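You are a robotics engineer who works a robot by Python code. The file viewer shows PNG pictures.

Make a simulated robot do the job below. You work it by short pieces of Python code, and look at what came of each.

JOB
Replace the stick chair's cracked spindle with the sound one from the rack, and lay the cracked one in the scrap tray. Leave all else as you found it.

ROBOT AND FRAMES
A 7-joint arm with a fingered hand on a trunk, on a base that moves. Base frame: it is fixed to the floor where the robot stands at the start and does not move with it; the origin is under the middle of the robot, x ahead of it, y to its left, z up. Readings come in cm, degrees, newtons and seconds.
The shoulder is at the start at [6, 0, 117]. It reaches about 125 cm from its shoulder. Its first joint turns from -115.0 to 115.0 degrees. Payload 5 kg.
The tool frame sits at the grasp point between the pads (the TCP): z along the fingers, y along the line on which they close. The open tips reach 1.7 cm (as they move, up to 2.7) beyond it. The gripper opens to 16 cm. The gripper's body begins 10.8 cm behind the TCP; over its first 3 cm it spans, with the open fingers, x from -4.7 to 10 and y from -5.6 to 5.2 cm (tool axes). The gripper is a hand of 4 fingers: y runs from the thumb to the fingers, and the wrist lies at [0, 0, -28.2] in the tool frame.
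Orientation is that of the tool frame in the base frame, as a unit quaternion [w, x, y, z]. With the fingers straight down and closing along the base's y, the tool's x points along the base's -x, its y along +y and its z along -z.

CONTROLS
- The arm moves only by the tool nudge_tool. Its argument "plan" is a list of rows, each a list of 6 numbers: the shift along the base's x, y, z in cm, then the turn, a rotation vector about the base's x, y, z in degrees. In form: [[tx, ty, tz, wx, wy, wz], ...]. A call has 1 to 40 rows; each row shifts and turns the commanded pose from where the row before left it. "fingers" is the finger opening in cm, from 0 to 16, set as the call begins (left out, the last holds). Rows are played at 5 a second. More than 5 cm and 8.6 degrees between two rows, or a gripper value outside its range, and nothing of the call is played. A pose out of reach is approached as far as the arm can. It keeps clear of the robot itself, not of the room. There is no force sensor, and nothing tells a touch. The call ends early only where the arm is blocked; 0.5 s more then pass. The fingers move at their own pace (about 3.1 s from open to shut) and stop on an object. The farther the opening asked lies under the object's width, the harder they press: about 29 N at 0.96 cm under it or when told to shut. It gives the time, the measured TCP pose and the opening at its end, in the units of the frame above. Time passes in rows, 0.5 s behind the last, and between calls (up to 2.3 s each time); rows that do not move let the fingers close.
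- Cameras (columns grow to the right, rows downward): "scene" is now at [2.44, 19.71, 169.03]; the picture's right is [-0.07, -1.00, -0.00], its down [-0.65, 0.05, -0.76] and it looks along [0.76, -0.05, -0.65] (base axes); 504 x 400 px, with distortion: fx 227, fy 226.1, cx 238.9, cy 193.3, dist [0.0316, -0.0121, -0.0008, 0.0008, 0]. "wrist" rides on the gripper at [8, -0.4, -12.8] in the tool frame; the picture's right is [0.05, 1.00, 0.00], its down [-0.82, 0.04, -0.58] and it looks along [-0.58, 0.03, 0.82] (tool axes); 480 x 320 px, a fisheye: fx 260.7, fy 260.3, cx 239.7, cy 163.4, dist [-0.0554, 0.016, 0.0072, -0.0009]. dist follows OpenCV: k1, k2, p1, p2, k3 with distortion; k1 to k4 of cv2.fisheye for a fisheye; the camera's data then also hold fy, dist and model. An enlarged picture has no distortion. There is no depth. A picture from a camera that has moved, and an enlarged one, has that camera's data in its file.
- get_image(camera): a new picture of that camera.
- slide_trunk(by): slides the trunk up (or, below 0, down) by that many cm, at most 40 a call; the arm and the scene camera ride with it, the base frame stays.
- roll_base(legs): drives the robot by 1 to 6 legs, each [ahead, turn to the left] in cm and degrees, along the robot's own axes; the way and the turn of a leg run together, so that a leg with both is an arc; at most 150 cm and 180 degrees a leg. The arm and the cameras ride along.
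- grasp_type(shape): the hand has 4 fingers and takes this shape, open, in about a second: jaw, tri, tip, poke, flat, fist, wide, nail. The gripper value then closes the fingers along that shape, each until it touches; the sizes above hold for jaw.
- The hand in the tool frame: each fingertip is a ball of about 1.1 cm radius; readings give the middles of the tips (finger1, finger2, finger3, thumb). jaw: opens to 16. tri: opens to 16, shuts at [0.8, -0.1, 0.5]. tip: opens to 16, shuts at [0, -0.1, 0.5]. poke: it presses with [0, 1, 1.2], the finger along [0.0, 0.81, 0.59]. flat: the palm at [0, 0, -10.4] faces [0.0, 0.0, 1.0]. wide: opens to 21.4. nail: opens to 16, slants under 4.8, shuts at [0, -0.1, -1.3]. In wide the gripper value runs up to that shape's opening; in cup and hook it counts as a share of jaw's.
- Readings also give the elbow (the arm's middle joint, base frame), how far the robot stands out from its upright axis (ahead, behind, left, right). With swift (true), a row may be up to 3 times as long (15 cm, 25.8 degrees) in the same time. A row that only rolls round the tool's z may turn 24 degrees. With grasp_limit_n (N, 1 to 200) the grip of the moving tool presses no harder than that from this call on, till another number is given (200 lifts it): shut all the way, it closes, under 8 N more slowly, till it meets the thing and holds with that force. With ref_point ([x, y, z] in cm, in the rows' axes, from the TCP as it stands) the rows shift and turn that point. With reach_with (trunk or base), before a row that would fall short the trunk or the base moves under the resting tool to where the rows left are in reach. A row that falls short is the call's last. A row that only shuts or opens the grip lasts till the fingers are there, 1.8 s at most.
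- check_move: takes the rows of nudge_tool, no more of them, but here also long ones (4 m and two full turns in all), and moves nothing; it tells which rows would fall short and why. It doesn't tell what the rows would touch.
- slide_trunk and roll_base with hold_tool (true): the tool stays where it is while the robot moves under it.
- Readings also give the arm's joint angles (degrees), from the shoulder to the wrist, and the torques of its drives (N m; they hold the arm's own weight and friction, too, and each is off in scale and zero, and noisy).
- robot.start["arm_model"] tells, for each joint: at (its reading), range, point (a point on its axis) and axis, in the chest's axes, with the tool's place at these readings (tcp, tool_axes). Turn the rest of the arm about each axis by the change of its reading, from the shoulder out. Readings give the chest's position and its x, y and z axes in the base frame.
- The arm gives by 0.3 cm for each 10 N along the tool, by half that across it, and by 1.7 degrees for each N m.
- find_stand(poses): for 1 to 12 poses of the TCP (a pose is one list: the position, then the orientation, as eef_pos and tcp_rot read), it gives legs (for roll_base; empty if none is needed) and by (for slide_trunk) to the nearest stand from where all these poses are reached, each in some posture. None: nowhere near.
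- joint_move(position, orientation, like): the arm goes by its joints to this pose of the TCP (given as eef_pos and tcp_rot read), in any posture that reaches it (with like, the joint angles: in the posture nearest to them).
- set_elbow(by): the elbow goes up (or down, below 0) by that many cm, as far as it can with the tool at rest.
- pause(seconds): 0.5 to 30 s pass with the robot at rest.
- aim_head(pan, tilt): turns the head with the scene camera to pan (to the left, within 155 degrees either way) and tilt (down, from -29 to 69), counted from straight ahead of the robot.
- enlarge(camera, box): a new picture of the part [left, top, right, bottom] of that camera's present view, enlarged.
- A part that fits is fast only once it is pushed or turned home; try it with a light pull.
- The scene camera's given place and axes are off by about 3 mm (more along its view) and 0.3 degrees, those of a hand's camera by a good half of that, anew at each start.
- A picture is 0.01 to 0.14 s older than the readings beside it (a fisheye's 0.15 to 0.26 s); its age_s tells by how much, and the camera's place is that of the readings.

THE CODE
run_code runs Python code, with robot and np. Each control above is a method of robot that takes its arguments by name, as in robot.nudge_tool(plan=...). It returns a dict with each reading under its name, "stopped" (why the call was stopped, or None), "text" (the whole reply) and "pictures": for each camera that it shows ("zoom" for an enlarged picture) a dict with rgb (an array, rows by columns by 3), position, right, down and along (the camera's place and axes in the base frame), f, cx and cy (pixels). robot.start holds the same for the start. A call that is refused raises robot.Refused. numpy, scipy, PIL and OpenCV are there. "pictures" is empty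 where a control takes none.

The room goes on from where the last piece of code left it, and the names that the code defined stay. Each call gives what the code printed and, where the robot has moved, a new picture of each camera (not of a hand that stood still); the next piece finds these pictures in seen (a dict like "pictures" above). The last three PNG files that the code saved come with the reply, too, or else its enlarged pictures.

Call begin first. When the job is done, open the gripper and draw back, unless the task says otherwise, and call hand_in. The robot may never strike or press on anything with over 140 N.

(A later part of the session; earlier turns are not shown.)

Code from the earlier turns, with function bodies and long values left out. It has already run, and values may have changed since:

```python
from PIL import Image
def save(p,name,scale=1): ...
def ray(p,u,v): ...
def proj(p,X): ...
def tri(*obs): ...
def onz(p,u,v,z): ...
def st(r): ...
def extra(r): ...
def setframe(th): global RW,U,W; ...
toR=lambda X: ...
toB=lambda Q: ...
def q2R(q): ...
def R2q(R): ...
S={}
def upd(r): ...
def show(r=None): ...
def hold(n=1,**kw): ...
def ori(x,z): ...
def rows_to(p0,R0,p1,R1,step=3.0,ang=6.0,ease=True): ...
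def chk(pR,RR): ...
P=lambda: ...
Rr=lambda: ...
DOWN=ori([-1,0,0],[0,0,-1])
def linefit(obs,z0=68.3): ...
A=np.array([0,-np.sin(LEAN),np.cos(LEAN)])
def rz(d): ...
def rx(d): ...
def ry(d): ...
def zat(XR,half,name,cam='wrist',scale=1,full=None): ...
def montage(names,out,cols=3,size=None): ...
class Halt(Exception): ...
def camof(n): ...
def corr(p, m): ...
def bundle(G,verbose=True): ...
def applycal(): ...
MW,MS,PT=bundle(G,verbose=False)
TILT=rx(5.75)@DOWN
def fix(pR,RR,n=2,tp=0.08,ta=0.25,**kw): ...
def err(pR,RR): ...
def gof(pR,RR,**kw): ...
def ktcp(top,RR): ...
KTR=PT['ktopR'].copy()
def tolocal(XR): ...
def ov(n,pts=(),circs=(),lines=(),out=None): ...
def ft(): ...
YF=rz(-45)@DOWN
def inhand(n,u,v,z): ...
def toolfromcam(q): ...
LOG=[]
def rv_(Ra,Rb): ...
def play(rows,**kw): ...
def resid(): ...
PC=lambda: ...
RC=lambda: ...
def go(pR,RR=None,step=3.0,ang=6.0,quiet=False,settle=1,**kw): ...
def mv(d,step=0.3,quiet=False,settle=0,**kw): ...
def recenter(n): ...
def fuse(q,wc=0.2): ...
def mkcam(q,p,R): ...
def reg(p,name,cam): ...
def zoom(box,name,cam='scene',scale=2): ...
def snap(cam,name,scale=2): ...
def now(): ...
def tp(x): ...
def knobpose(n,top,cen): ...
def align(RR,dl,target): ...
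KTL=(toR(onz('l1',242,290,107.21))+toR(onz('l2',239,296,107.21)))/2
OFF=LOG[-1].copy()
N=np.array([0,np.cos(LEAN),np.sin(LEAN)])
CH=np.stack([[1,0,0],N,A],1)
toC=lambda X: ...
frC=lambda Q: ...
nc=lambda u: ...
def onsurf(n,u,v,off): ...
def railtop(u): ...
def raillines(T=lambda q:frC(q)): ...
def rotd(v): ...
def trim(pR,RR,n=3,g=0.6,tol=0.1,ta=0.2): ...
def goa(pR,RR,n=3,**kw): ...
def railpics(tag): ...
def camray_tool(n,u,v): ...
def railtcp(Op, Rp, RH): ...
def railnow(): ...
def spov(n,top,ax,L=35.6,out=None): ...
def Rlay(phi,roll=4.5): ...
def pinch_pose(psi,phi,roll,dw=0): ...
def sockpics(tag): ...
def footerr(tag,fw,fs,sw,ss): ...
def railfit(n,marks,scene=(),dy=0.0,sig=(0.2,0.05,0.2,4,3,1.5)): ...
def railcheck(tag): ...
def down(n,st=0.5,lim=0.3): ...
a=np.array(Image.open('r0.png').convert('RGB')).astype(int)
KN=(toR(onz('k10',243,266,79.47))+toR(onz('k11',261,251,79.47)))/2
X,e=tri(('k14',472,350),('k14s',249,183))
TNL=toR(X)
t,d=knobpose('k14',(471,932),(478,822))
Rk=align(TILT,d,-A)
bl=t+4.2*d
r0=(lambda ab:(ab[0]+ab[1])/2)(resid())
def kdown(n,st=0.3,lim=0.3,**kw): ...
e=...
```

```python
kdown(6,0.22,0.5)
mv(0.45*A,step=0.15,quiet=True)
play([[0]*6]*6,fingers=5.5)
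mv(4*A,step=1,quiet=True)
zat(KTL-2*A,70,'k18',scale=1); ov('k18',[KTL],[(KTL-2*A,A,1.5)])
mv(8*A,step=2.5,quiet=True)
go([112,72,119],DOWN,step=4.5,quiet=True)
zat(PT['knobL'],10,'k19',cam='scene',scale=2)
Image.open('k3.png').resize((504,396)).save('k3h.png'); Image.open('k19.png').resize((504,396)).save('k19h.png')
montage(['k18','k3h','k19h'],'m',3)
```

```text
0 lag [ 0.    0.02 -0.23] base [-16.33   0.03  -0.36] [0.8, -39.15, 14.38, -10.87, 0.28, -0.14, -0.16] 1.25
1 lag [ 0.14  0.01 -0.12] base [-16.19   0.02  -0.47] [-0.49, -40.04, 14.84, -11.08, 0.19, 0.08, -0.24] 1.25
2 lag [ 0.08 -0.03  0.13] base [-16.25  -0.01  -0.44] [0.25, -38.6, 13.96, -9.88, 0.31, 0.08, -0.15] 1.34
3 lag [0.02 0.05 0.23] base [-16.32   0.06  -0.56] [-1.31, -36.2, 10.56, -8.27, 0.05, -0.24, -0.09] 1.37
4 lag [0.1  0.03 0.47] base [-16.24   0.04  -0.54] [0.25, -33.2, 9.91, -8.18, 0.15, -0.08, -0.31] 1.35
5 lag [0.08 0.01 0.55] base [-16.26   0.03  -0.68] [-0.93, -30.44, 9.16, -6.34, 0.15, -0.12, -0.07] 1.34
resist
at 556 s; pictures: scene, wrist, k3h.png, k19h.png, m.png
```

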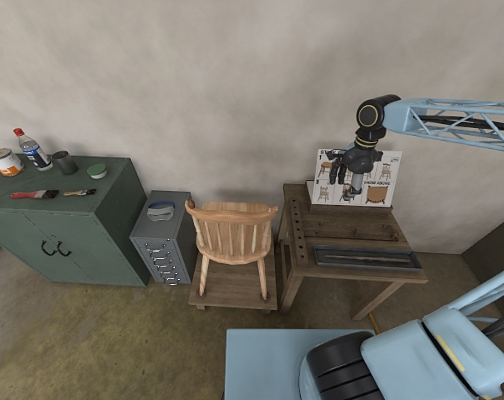

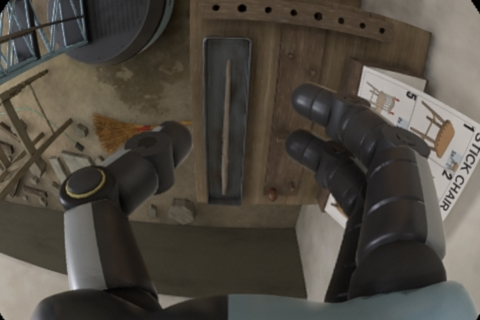

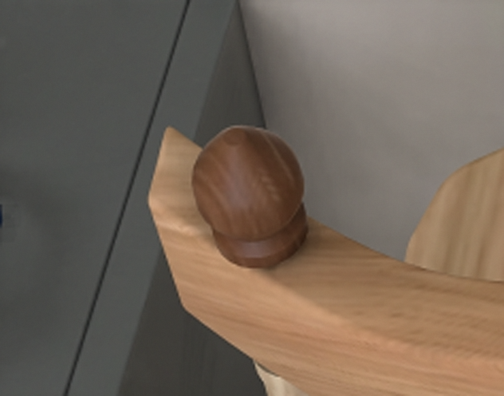

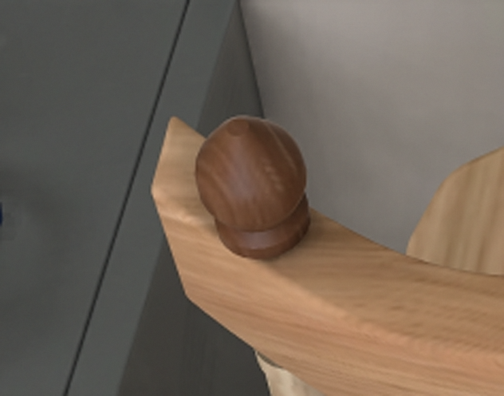

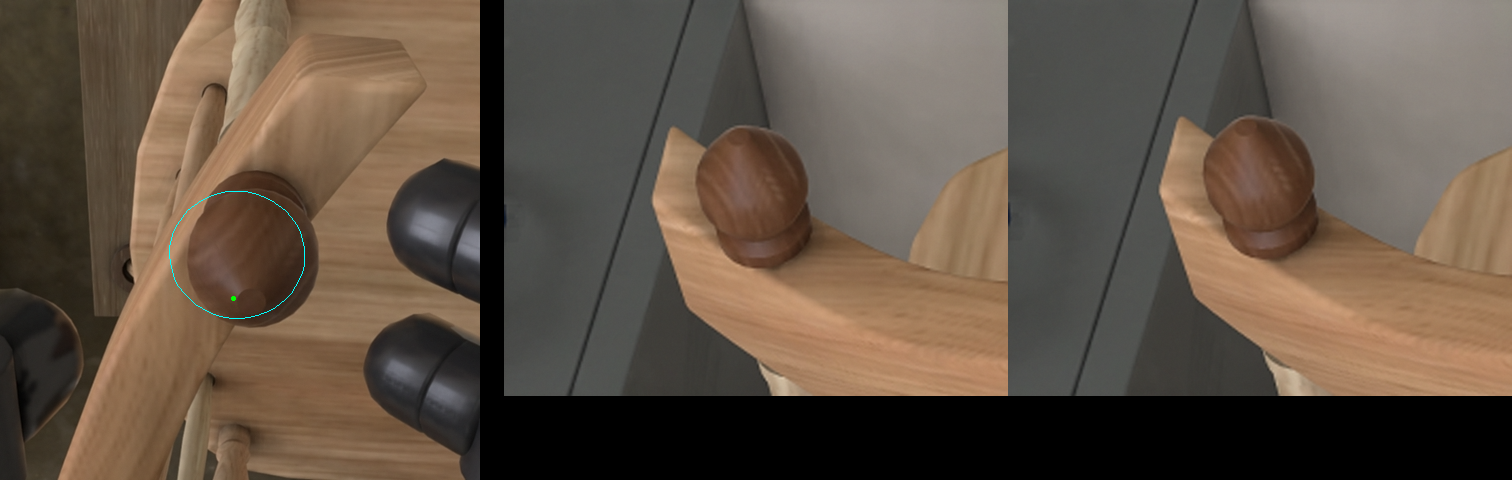

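```python
KF=np.array([153.47,83.17,79.47])
go([148,78,100],YF,step=4,quiet=True,fingers=4.8)
go(ktcp(KF,YF)-YF@np.array([3,0,7]),YF,step=3,quiet=True); OFF[:]=LOG[-1]
zat(KF,45,'k20',scale=1); ov('k20',[KF],[(KF-[0,0,2],[0,0,1],1.5)])
goa(ktcp(KF,YF)+[0,0,3.5],YF,n=1)
zat(KF,45,'k21',scale=1); ov('k21',[KF],[(KF-[0,0,2],[0,0,1],1.5)])
montage(['k20','k21'],'m',2)
```

```text
trim 1 err [-0.14  0.14  0.06] [ 0.38  0.23 -0.14] w 4.68 J [66.1, 82.4, 52.7, 58.3, -61.2, 63.5, 31.4]
at 564 s; pictures: scene, wrist, k20.png, k21.png, m.png
```

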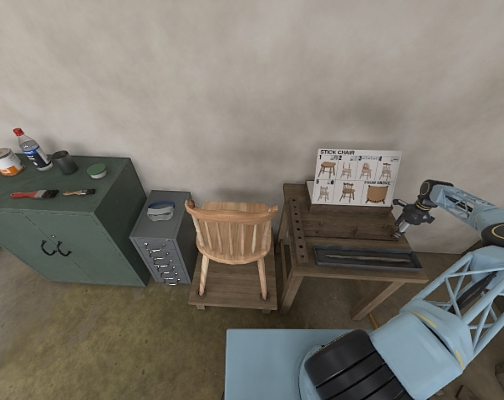

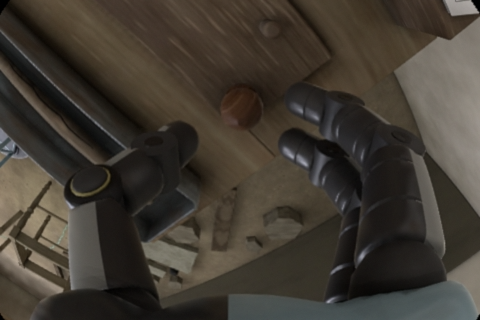

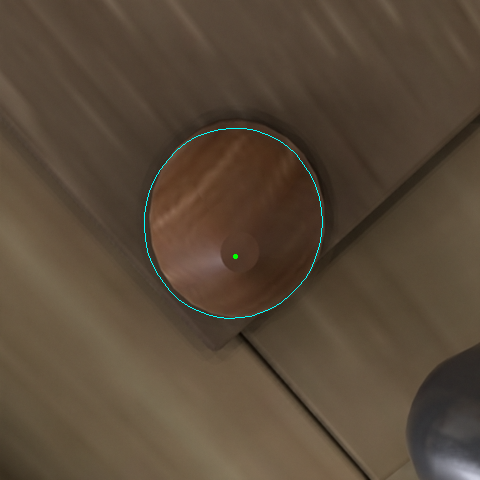

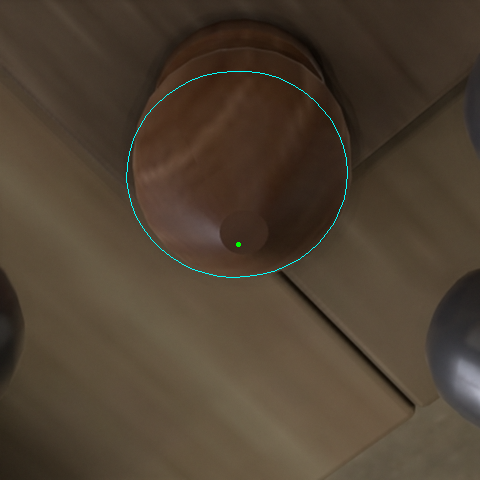

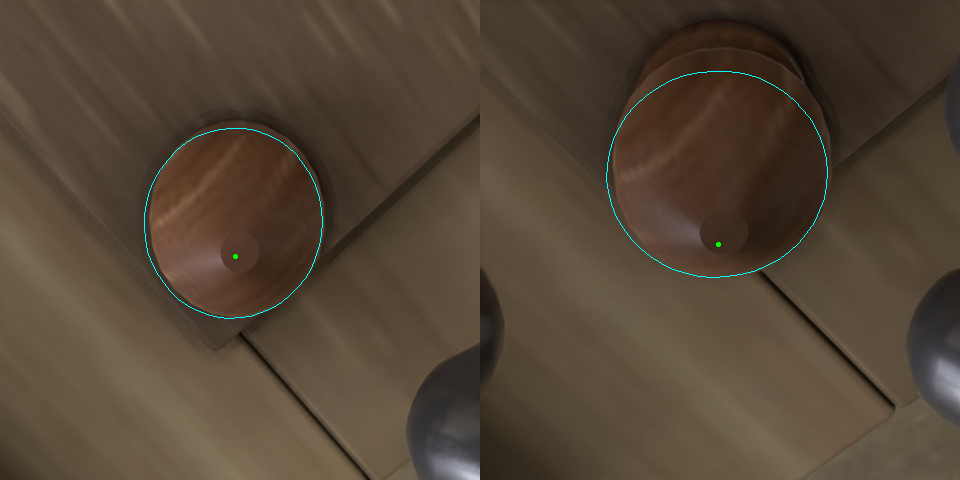

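```python
KF=(toR(onz('k20',239,252,79.47))+toR(onz('k21',243,232,79.47)))/2; print(KF)
goa(ktcp(KF,YF),YF,step=1,n=2)
play([[0]*6]*10,fingers=0,grasp_limit_n=12); ft()
zoom([190,70,300,180],'k23','wrist',1)
mv([0,0,2],step=0.4); mv([0,0,4],step=1.5,quiet=True)
go([148,78,100],YF,step=4,quiet=True,settle=0)
go([112,72,118],rz(-15)@DOWN,step=4.5,quiet=True,settle=0)
TNR=frC([16.6,0.1,1.8])
go(TNR-TILT@np.array([4.5,0,10]),TILT,step=4,quiet=True); OFF[:]=LOG[-1]
goa(TNR-TILT@np.array([4.5,0,6.0]),TILT,n=1)
zat(tp([2.6,0,3]),78,'k24',scale=2); ov('k24',[TNR]); ft()
zat(TNR,10,'k24s',cam='scene',scale=1); ov('k24s',[TNR])
montage(['k23','k24s'],'m',2)
```

```text
[153.41  83.29  79.47]
trim 2 err [ 0.15 -0.12  0.02] [ 0.27 -0.07 -0.15] w 4.68 J [65.2, 85.7, 52.1, 56.1, -62.9, 61.9, 31.3]
   tips [[2.96, 0.67, 0.49], [0.01, 2.17, 0.67], [-3.01, 9.51, 0.33], [0.04, -2.14, 0.32]] tq [-1.74, -51.45, 12.54, -6.98, 0.44, -0.86, -0.22]
at [153.99  82.73  79.73] res [-0.03 -0.01  0.01  0.16  0.02 -0.17] tq [-1.31, -50.61, 12.13, -8.24, 0.14, -0.11, -0.24] w 1.62
trim 1 err [-0.07 -0.07 -0.11] [-0.4  -0.41  0.02] w 1.38 J [53.0, 43.7, 75.5, 119.4, -56.2, 56.8, 55.5]
   tips [[2.97, 0.7, 0.6], [-0.01, 2.13, 0.62], [-2.98, 9.5, 0.44], [0.08, -2.13, 0.38]] tq [0.09, -27.1, 11.17, -10.52, -0.19, -0.37, -0.15]
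at 584 s; pictures: scene, wrist, k24.png, k24s.png, m.png
```

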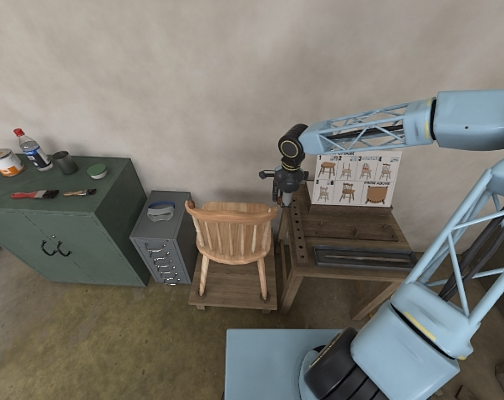

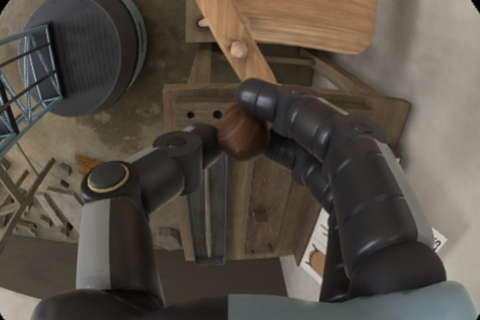

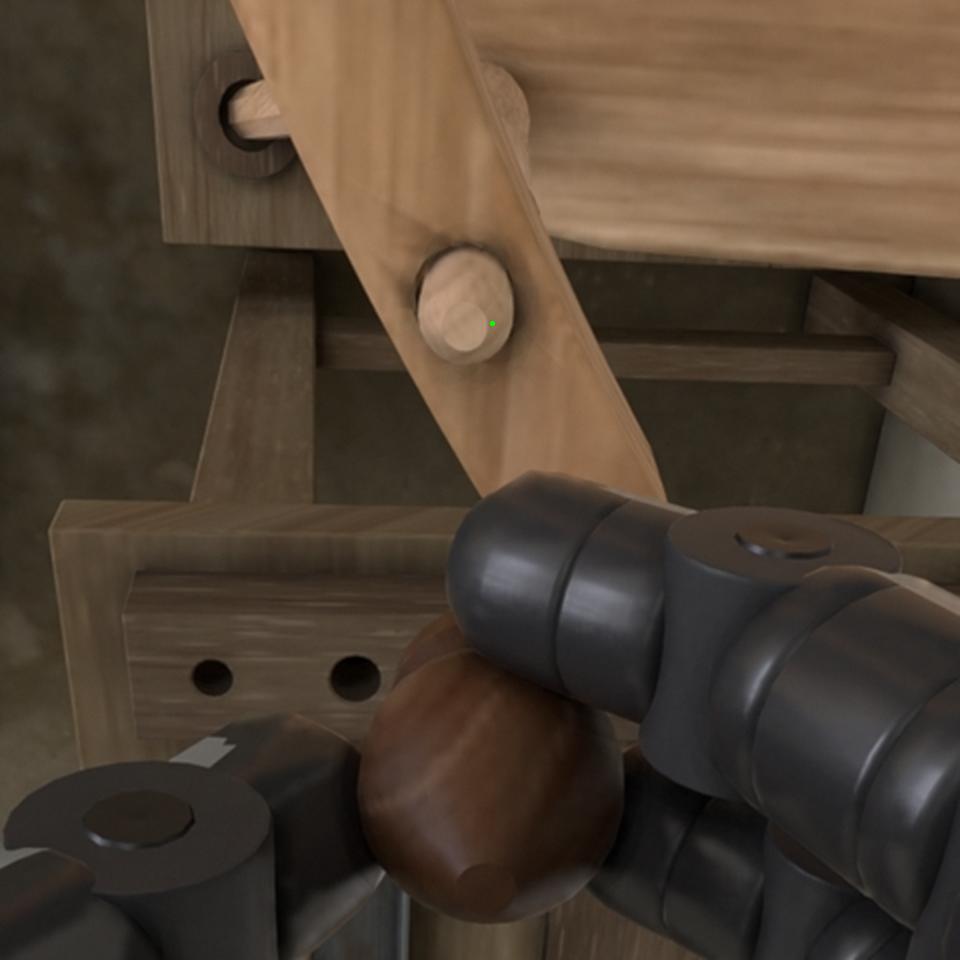

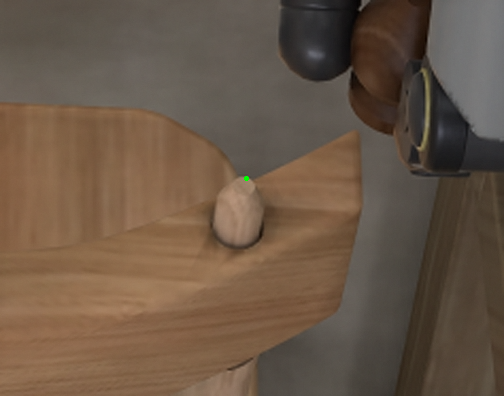

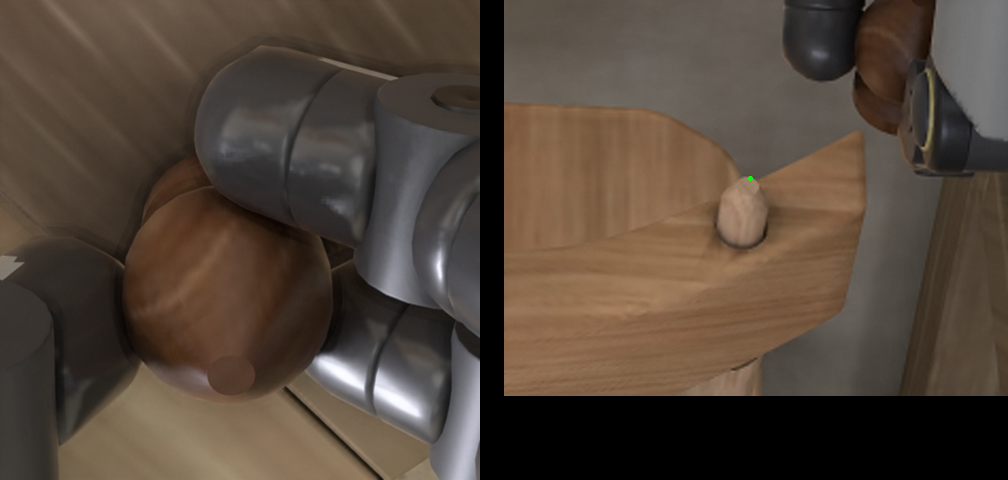

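```python
X,e=tri(('k24',465,326),('k24s',244,186)); TNR=toR(X); print(toC(TNR),e)
t,d=knobpose('k24',(486,887),(491,781))
Rk=align(TILT,d,-A); bl=t+4.2*d
go(TNR+2.5*A-Rk@bl-OFF[:3],Rk,quiet=True)
goa(TNR+0.5*A-Rk@bl,Rk,step=0.7,n=3)
r0=(lambda ab:(ab[0]+ab[1])/2)(resid())
kdown(9,0.3,0.25)
zoom([190,70,300,180],'k25','wrist',1); zat(TNR,12,'k25s',cam='scene',scale=1); ft()
montage(['k25','k25s'],'m',2)
```

```text
[16.56 -0.26  1.99] [0.05 0.05]
top [ 0.66  0.14 -1.7 ] cen [0.66 0.21 0.3 ] tilt [-0.07  2.15] base [0.66 0.3  2.5 ]
trim 3 err [ 0.02 -0.17 -0.05] [-0.12 -0.07  0.33] w 1.38 J [47.0, 46.0, 72.6, 118.7, -57.2, 56.6, 59.2]
0 lag [-0.02  0.03  0.02] base [16.56 -0.42  2.17] [-1.57, -28.1, 11.06, -9.95, -0.24, -0.32, -0.15] 1.38
1 lag [-0.06 -0.02 -0.02] base [16.52 -0.47  1.83] [-0.54, -28.87, 11.57, -8.76, -0.35, -0.28, -0.16] 1.38
2 lag [-0.07 -0.07  0.05] base [16.51 -0.52  1.6 ] [-1.1, -27.9, 11.08, -10.32, -0.31, -0.37, -0.16] 1.38
3 lag [-0.06  0.05  0.05] base [16.52 -0.39  1.3 ] [-1.54, -28.55, 11.51, -10.62, -0.25, -0.34, -0.11] 1.38
4 lag [-0.   -0.    0.02] base [16.58 -0.45  0.97] [-1.71, -28.86, 11.99, -9.75, 0.04, -0.15, -0.16] 1.38
5 lag [0.07 0.05 0.06] base [16.66 -0.39  0.71] [-0.55, -29.18, 11.21, -8.9, -0.1, -0.31, -0.09] 1.38
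6 lag [-0.01  0.15  0.05] base [16.58 -0.3   0.4 ] [-0.43, -29.13, 11.5, -9.14, 0.11, -0.2, -0.08] 1.37
7 lag [-0.01  0.11  0.16] base [16.57 -0.34  0.21] [-0.94, -28.41, 12.36, -9.18, 0.13, -0.22, -0.08] 1.37
8 lag [0.02 0.08 0.04] base [16.6  -0.36 -0.2 ] [-0.72, -29.35, 12.28, -8.42, 0.04, -0.11, -0.23] 1.37
   tips [[2.97, 0.7, 0.6], [-0.01, 2.13, 0.62], [-2.98, 9.5, 0.44], [0.08, -2.13, 0.38]] tq [-0.72, -29.35, 12.28, -8.42, 0.04, -0.11, -0.23]
at 594 s; pictures: scene, wrist, k25.png, k25s.png, m.png
```

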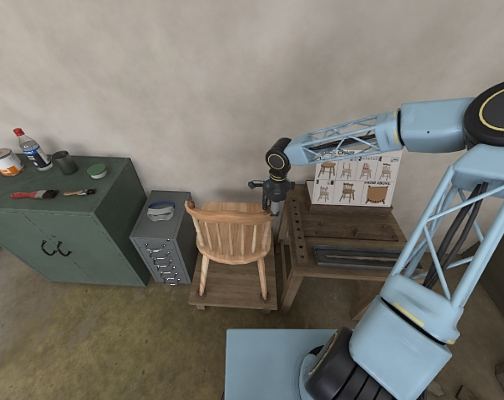

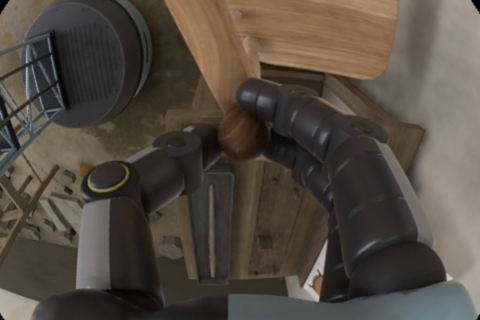

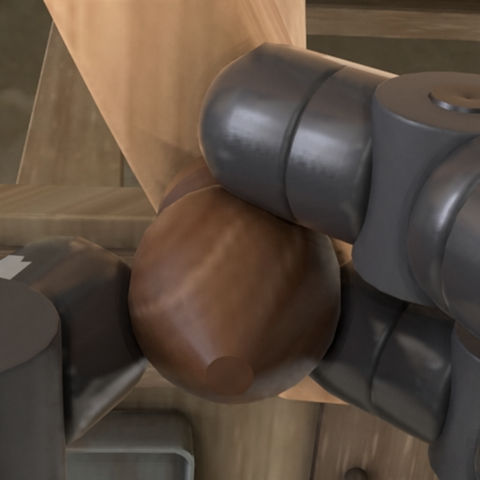

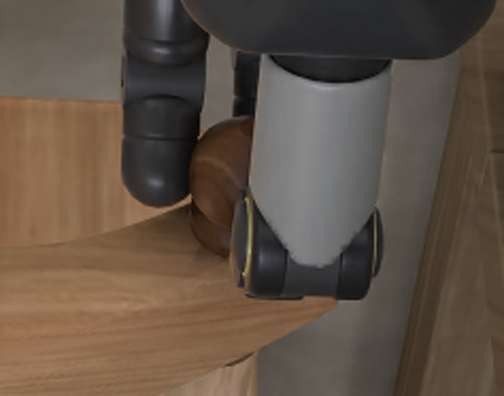

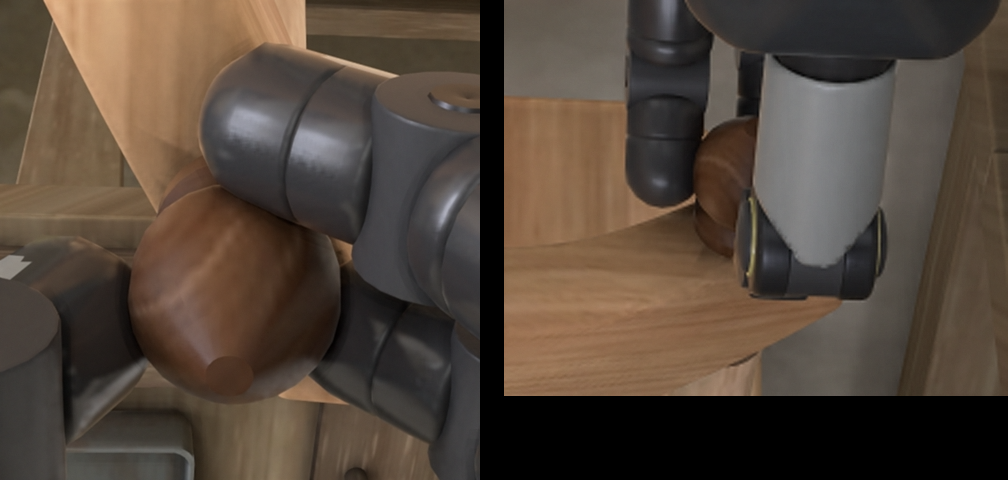

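```python
mv(0.25*N,quiet=True,grasp_limit_n=25,settle=2)
kdown(5,0.25,0.55)
upd(robot.pause(seconds=0.5))
zoom([190,70,300,180],'k26','wrist',1); zat(TNR,12,'k26s',cam='scene',scale=1)
for i in range(6):
    e=mv(0.2*A,step=0.1,quiet=True)-r0
    print('up',i,'lag',e[:3]@CH,'base',toC(tp(bl)),S['r']['joint torques'],S['r']['width'])
    if e[:3]@A<-0.22: break
zoom([190,70,300,180],'k27','wrist',1); zat(TNR,12,'k27s',cam='scene',scale=1); ft()
montage(['k26','k27','k26s','k27s'],'m',2)
```

```text
0 lag [0.05 0.07 0.02] base [16.64 -0.12 -0.47] [-1.44, -30.03, 12.46, -8.26, -0.16, -0.16, -0.08] 1.47
1 lag [0.08 0.04 0.34] base [16.66 -0.15 -0.41] [-0.39, -28.06, 10.38, -8.23, -0.18, -0.25, -0.19] 1.41
2 lag [0.07 0.04 0.55] base [16.65 -0.13 -0.45] [-1.42, -26.02, 7.78, -6.94, -0.08, -0.19, -0.23] 1.36
3 lag [-0.06  0.01  0.51] base [16.51 -0.16 -0.73] [-0.73, -25.63, 8.22, -5.75, 0.14, -0.18, -0.12] 1.5
4 lag [0.01 0.26 0.71] base [16.58  0.09 -0.79] [-0.16, -24.4, 7.66, -5.4, 0.17, -0.05, -0.19] 1.51
resist
up 0 lag [0.03 0.2  0.52] base [16.61  0.03 -0.77] [-0.25, -26.39, 9.52, -6.66, 0.12, 0.07, -0.16] 1.45
up 1 lag [0.03 0.2  0.3 ] base [16.61  0.03 -0.8 ] [-2.01, -28.14, 10.53, -6.84, 0.08, -0.15, -0.13] 1.44
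up 2 lag [0.02 0.11 0.16] base [16.6  -0.06 -0.73] [-1.04, -29.01, 11.71, -9.32, 0.14, 0.1, -0.2] 1.43
up 3 lag [-0.01  0.06  0.01] base [16.56 -0.12 -0.68] [-1.7, -30.6, 13.21, -10.49, 0.15, -0.01, -0.27] 1.42
up 4 lag [-0.02  0.02  0.12] base [16.55 -0.15 -0.38] [0.32, -30.29, 12.69, -9.76, 0.27, 0.19, -0.22] 1.35
up 5 lag [0.11 0.07 0.06] base [16.68 -0.1  -0.24] [-0.5, -30.05, 12.32, -9.33, -0.01, 0.23, -0.13] 1.34
   tips [[2.98, 0.15, 0.52], [-0.01, 2.05, 0.52], [-3.02, 9.46, 0.48], [0.01, -1.73, 0.17]] tq [-0.5, -30.05, 12.32, -9.33, -0.01, 0.23, -0.13]
at 604 s; pictures: scene, wrist, k27.png, k27s.png, m.png
```

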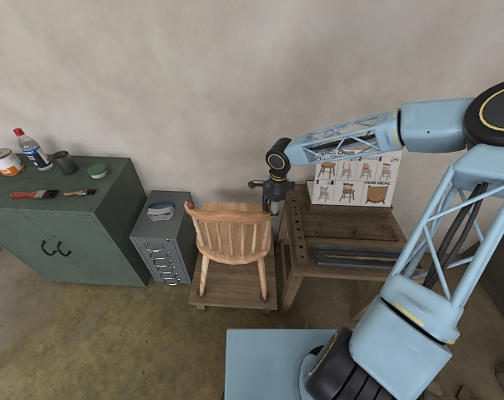

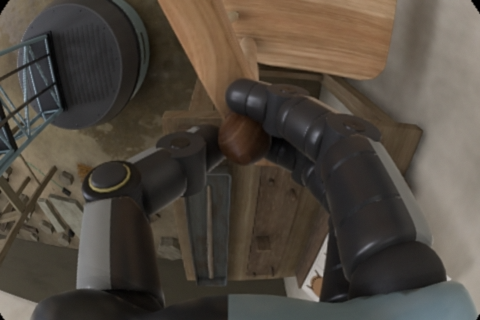

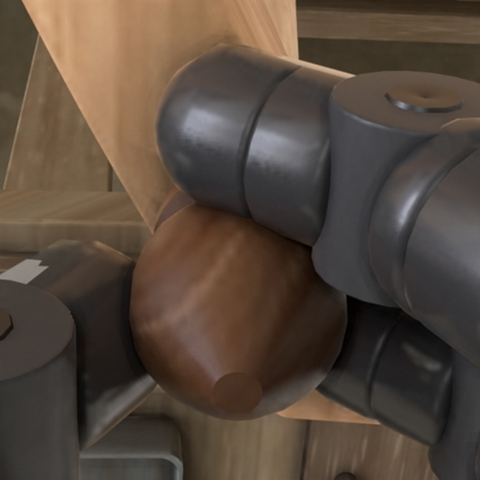

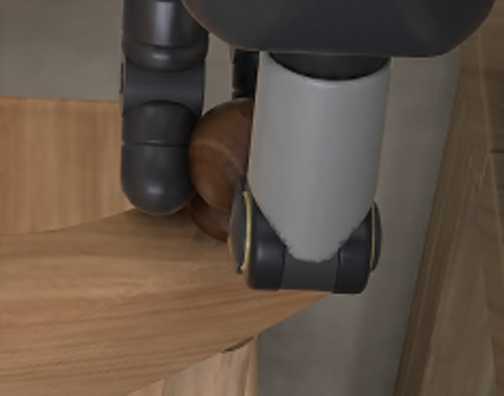

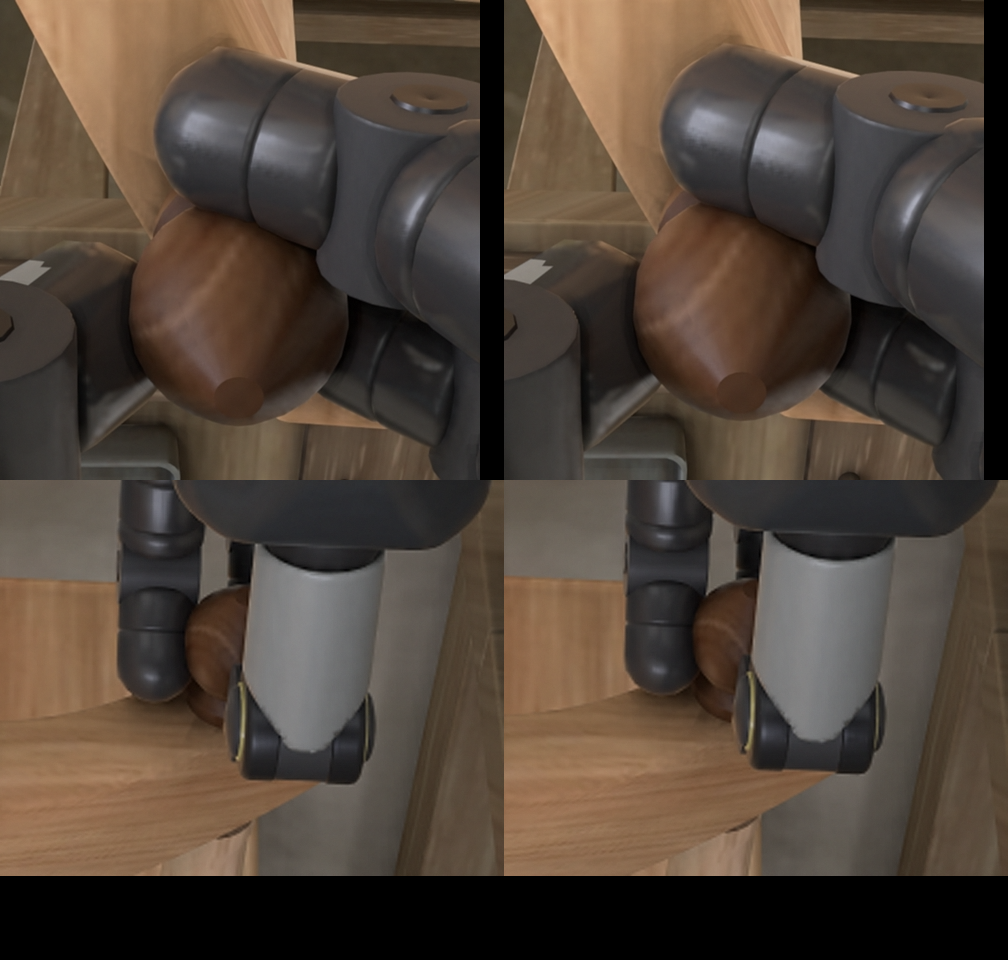

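```python
for i in range(2):
    e=mv(0.2*A,step=0.1,quiet=True)-r0
    print('up',i,'lag',e[:3]@CH,'base',toC(tp(bl)),S['r']['joint torques'],S['r']['width'])
    if e[:3]@A<-0.2: break
zoom([190,70,300,180],'k28','wrist',1); zat(TNR,12,'k28s',cam='scene',scale=1)
kdown(8,0.22,0.55)
zoom([190,70,300,180],'k29','wrist',1); zat(TNR,12,'k29s',cam='scene',scale=1); ft()
montage(['k28','k29','k28s','k29s'],'m',2)
```

```text
up 0 lag [ 0.05  0.08 -0.15] base [16.62 -0.09 -0.24] [-0.81, -31.1, 12.68, -10.75, 0.14, 0.1, -0.07] 1.34
up 1 lag [ 0.05  0.11 -0.14] base [16.63 -0.07 -0.04] [-0.44, -32.37, 13.0, -10.33, -0.02, 0.31, -0.16] 1.32
0 lag [0.01 0.13 0.08] base [16.59 -0.05 -0.04] [0.34, -31.13, 14.29, -9.33, 0.09, 0.07, -0.04] 1.32
1 lag [-0.15  0.08  0.  ] base [16.44 -0.1  -0.34] [-1.07, -30.05, 13.75, -9.79, 0.33, -0.21, -0.16] 1.32
2 lag [-0.02  0.06  0.08] base [16.56 -0.11 -0.48] [-1.22, -28.55, 11.6, -8.89, 0.16, -0.11, -0.26] 1.32
3 lag [0.07 0.05 0.06] base [16.65 -0.12 -0.72] [-0.92, -29.99, 11.18, -8.1, 0.18, -0.14, -0.21] 1.32
4 lag [0.07 0.08 0.23] base [16.65 -0.09 -0.76] [-0.71, -28.66, 11.5, -8.79, 0.0, -0.08, -0.15] 1.32
5 lag [0.03 0.06 0.48] base [16.6  -0.11 -0.74] [-1.5, -25.58, 8.62, -7.74, 0.09, -0.26, -0.19] 1.32
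6 lag [0.15 0.04 0.6 ] base [16.73 -0.13 -0.83] [-0.64, -24.39, 6.89, -5.52, 0.02, -0.02, -0.06] 1.34
resist
   tips [[2.98, 0.15, 0.52], [-0.04, 2.19, 0.51], [-3.02, 9.46, 0.48], [0.01, -1.73, 0.17]] tq [-0.64, -24.39, 6.89, -5.52, 0.02, -0.02, -0.06]
at 610 s; pictures: scene, wrist, k29.png, k29s.png, m.png
```

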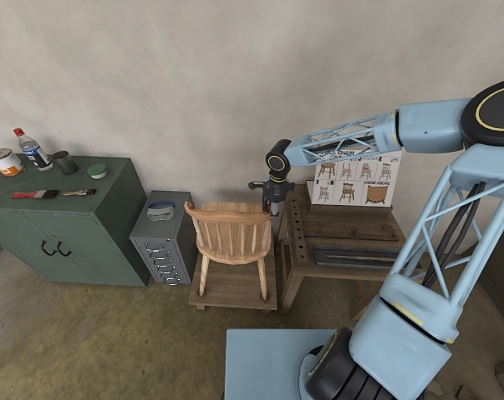

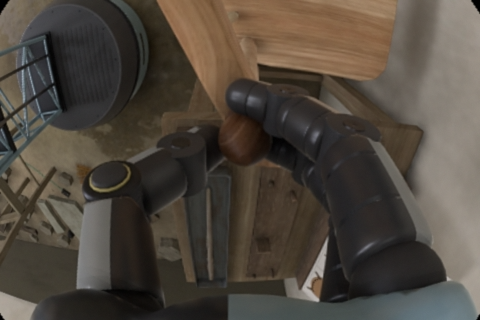

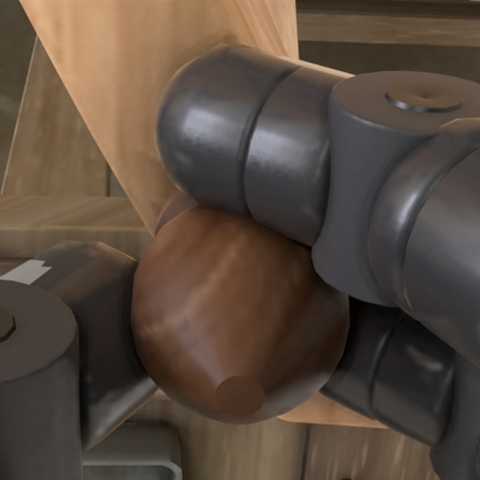

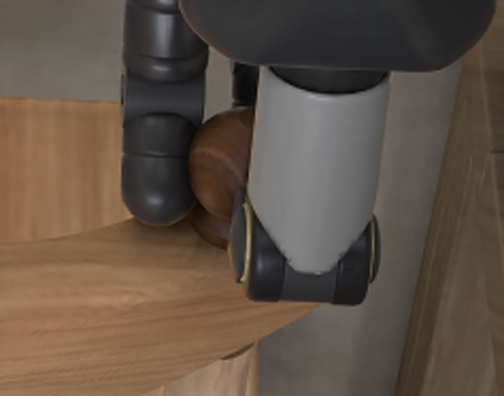

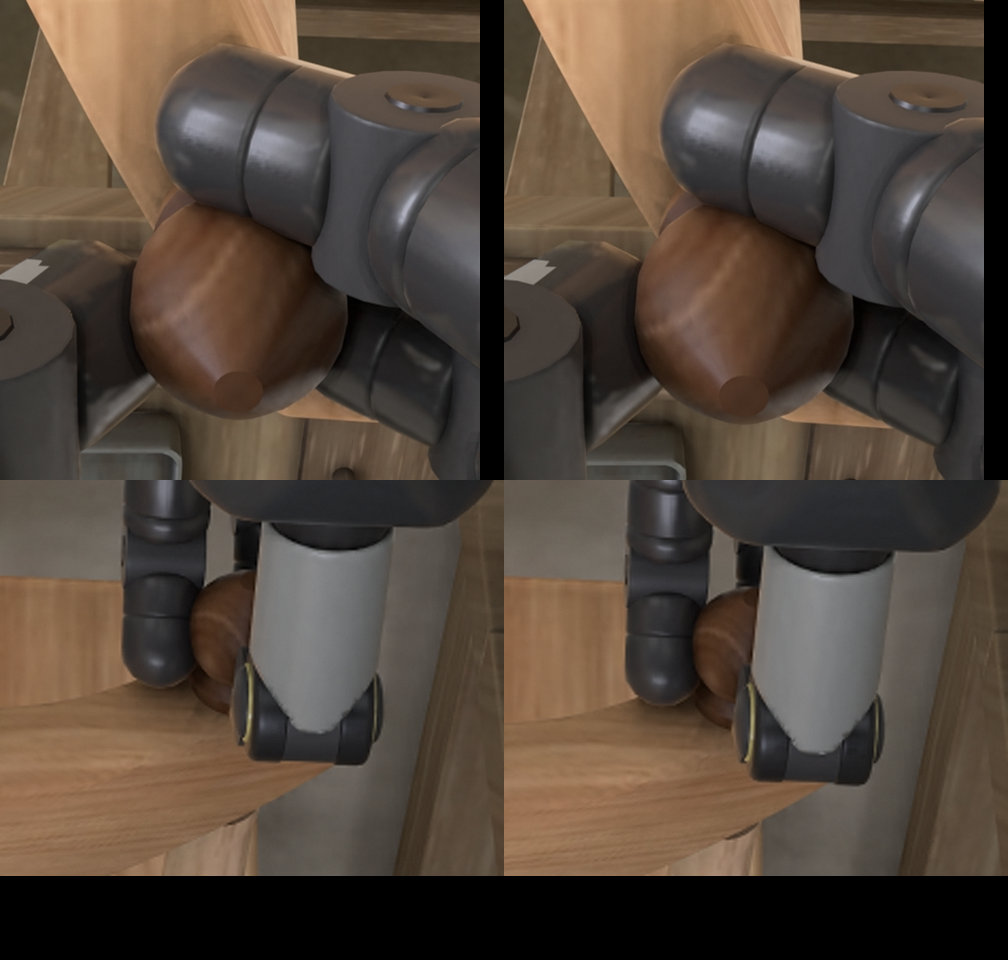

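```python
mv(0.5*A,step=0.17,quiet=True)
play([[0]*6]*6,fingers=5.5)
mv(5*A,step=1,quiet=True)
zat(KTR-2*A,70,'f0',scale=1); ov('f0',[KTR],[(KTR-2*A,A,1.5)])
mv(7*A,step=2.5,quiet=True)
go([112,66,122],DOWN,step=4,quiet=True)
zat([70.4,71,100],55,'f1',cam='scene',scale=2)
b=np.array(Image.open('f1.png').convert('RGB')).astype(int)
Image.fromarray(np.clip(np.abs(a-b)*3,0,255).astype(np.uint8)).save('diff.png')
zat(frC([-16.5,0,-35.5]),9,'f2',cam='scene',scale=1); zat(frC([16.5,0,-35.5]),9,'f3',cam='scene',scale=1)
zat(PT['knobL'],10,'f4',cam='scene',scale=1); zat(PT['knobL']+[32.9,0,0],10,'f5',cam='scene',scale=1)
montage(['f2','f3','f4','f5'],'m',2)
Image.open('f1.png').save('f1b.png'); Image.open('diff.png').save('diffb.png'); Image.open('m.png').save('mb.png')
```

```text
at 618 s; pictures: scene, wrist, f1b.png, diffb.png, mb.png
```

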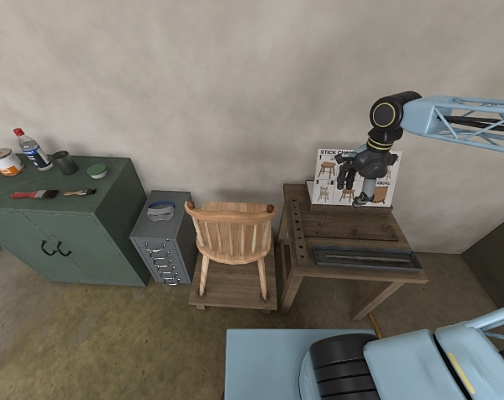

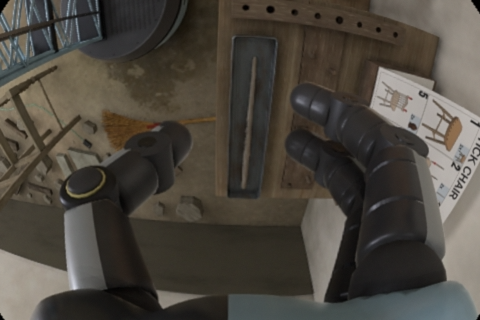

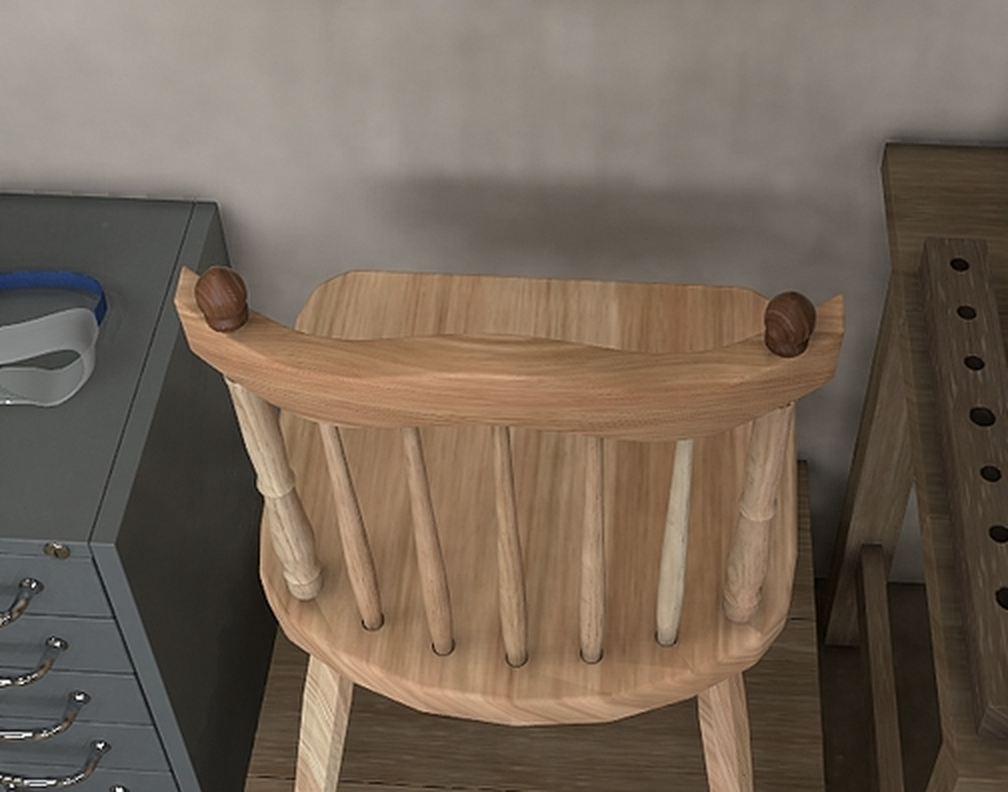

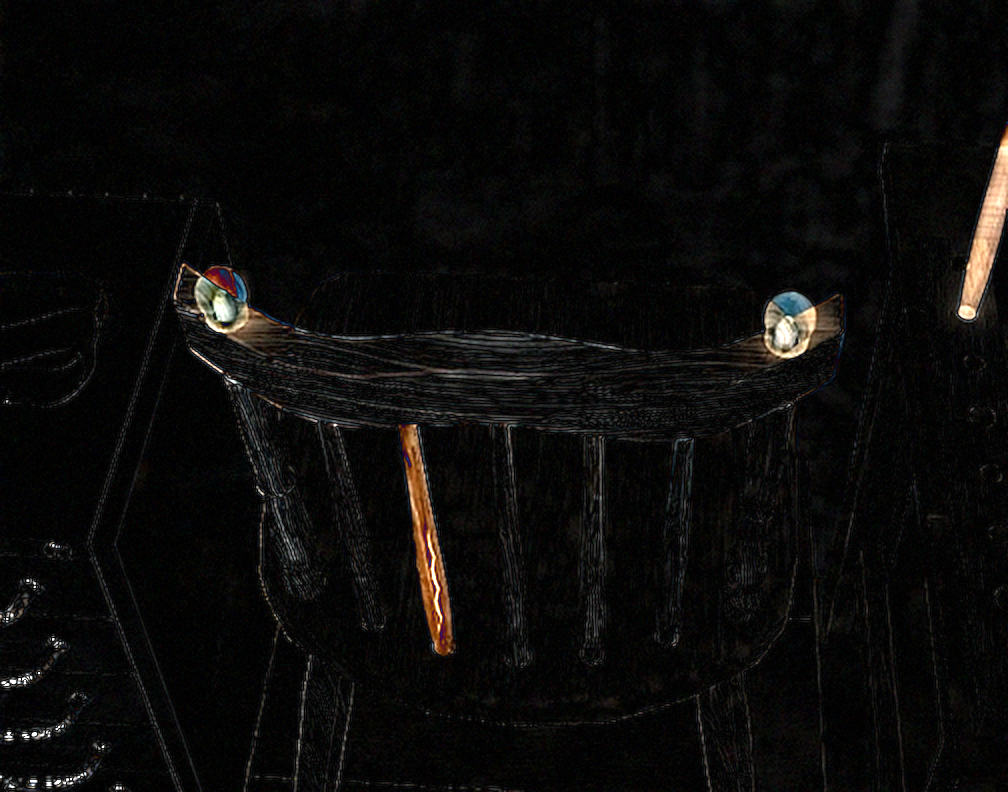

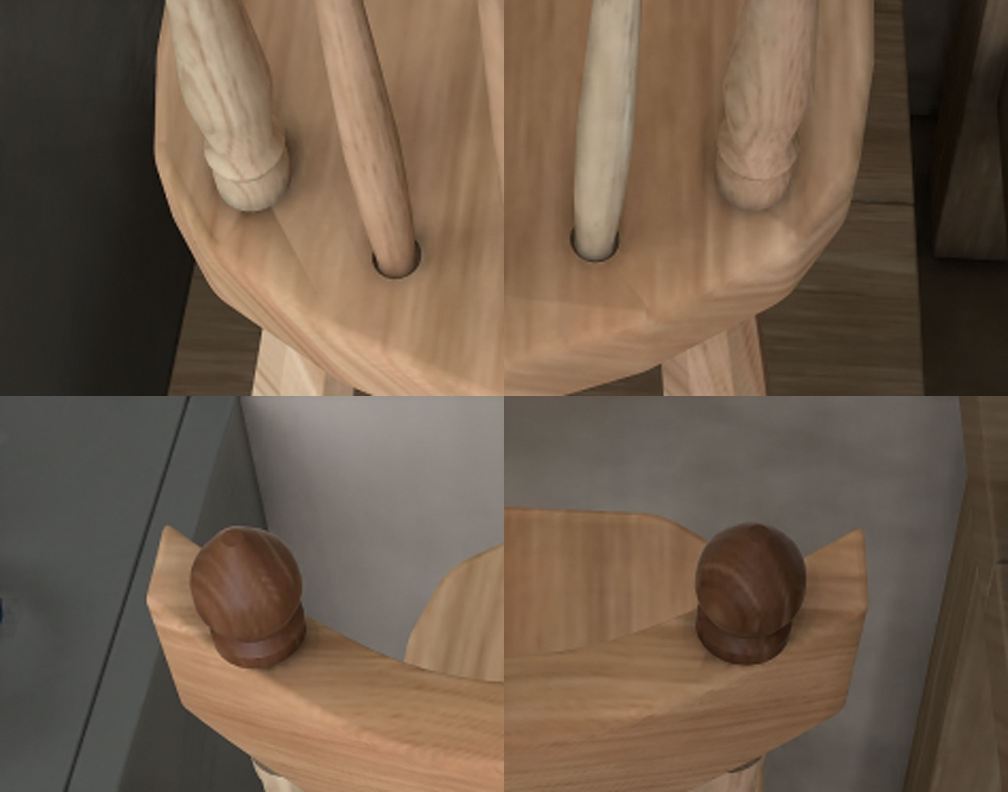

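```python
KL2=KTL+[0,-0.08,0]
go(ktcp(KL2,TILT)+[0,0,13],TILT,step=4.5,quiet=True); OFF[:]=LOG[-1]
goa(ktcp(KL2,TILT)+3*A,TILT,n=1)
zat(KL2-2*A,45,'f6',scale=1); ov('f6',[KL2],[(KL2-2*A,A,1.5)])
```

```text
trim 1 err [ 0.03 -0.03  0.02] [-0.06 -0.05 -0.06] w 5.45 J [5.3, 50.4, 62.0, 97.7, -55.7, 62.4, 78.9]
at 624 s; pictures: scene, wrist, f6.png
```

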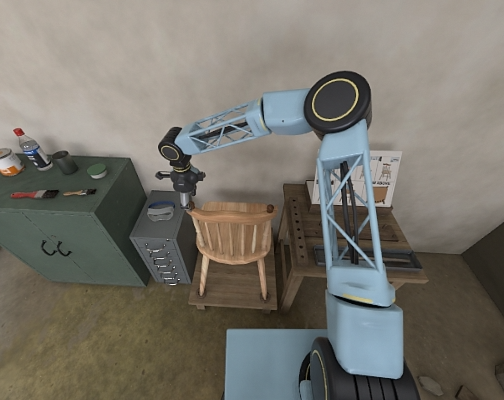

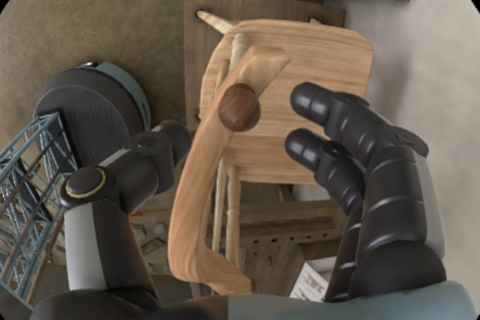

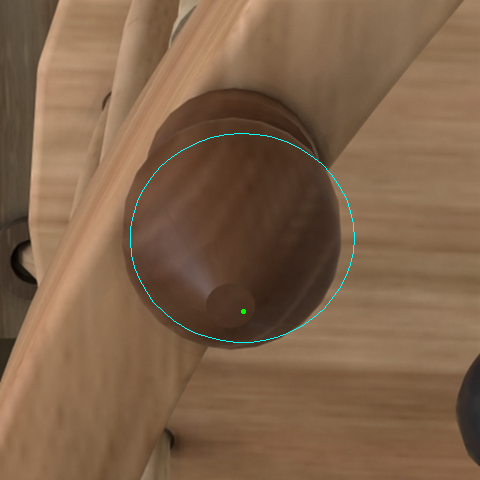

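```python
KL2=toR(onz('f6',230,306,107.21))+[0,0.1,0]; print(KL2)
goa(ktcp(KL2,TILT)+0.15*A,TILT,step=1,n=2)
play([[0]*6]*10,fingers=0,grasp_limit_n=20); ft()
bl=np.array([0.8,0.12,2.65]); r0=(lambda ab:(ab[0]+ab[1])/2)(resid())
c0=PC().copy()
kdown(5,0.22,0.55)
mv(0.45*A,step=0.15,quiet=True)
play([[0]*6]*6,fingers=6)
mv(5*A,step=1,quiet=True); mv(8*A,step=2.5,quiet=True)
go([118,58,124],DOWN,step=4.5,quiet=True,fingers=16)
upd(robot.pause(seconds=2))
zat([70.4,71,100],55,'f7',cam='scene',scale=2)
b=np.array(Image.open('f7.png').convert('RGB')).astype(int); c=np.array(Image.open('f1.png').convert('RGB')).astype(int)
Image.fromarray(np.clip(np.abs(c-b)*3,0,255).astype(np.uint8)).save('diff.png')
zat([130,78,76],65,'f8',cam='scene',scale=2); show()
```

```text
[ 53.86  72.66 107.21]
trim 0 err [ 0.01  0.03 -0.06] [-0.04 -0.07 -0.1 ] w 5.45 J [4.4, 52.3, 60.4, 98.0, -57.7, 60.7, 80.0]
   tips [[2.91, 0.05, 0.38], [-0.01, 2.35, 0.6], [-3.05, 9.75, 0.39], [0.07, -1.97, 0.35]] tq [-0.38, -39.21, 13.47, -11.1, -0.29, -0.09, -0.23]
0 lag [-0.04  0.06  0.08] base [-16.52  -0.16  -0.19] [-0.55, -38.23, 12.8, -10.54, -0.23, -0.16, -0.18] 1.47
1 lag [-0.18  0.01  0.34] base [-16.66  -0.2   -0.15] [-0.72, -34.67, 10.65, -9.15, -0.08, -0.27, -0.23] 1.42
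2 lag [-0.21 -0.21  0.47] base [-16.69  -0.42  -0.24] [-0.4, -32.88, 9.88, -8.94, -0.1, -0.42, -0.07] 1.35
3 lag [-0.27 -0.12  0.49] base [-16.75  -0.34  -0.43] [-0.49, -32.25, 9.45, -8.37, -0.19, -0.2, -0.09] 1.46
4 lag [-0.28 -0.05  0.52] base [-16.77  -0.26  -0.62] [-0.87, -32.98, 9.61, -7.35, -0.13, -0.5, -0.11] 1.58
t 645.8 p [118.09  58.16 123.88] x [-1.0, 0.004, 0.001] z [-0.001, -0.002, -1.0] w 16.0 stop None J [84.2, 3.0, 56.4, 121.8, -2.9, 56.7, -22.4] chest 124.19
at 646 s; pictures: scene, wrist, f7.png, diff.png, f8.png
```

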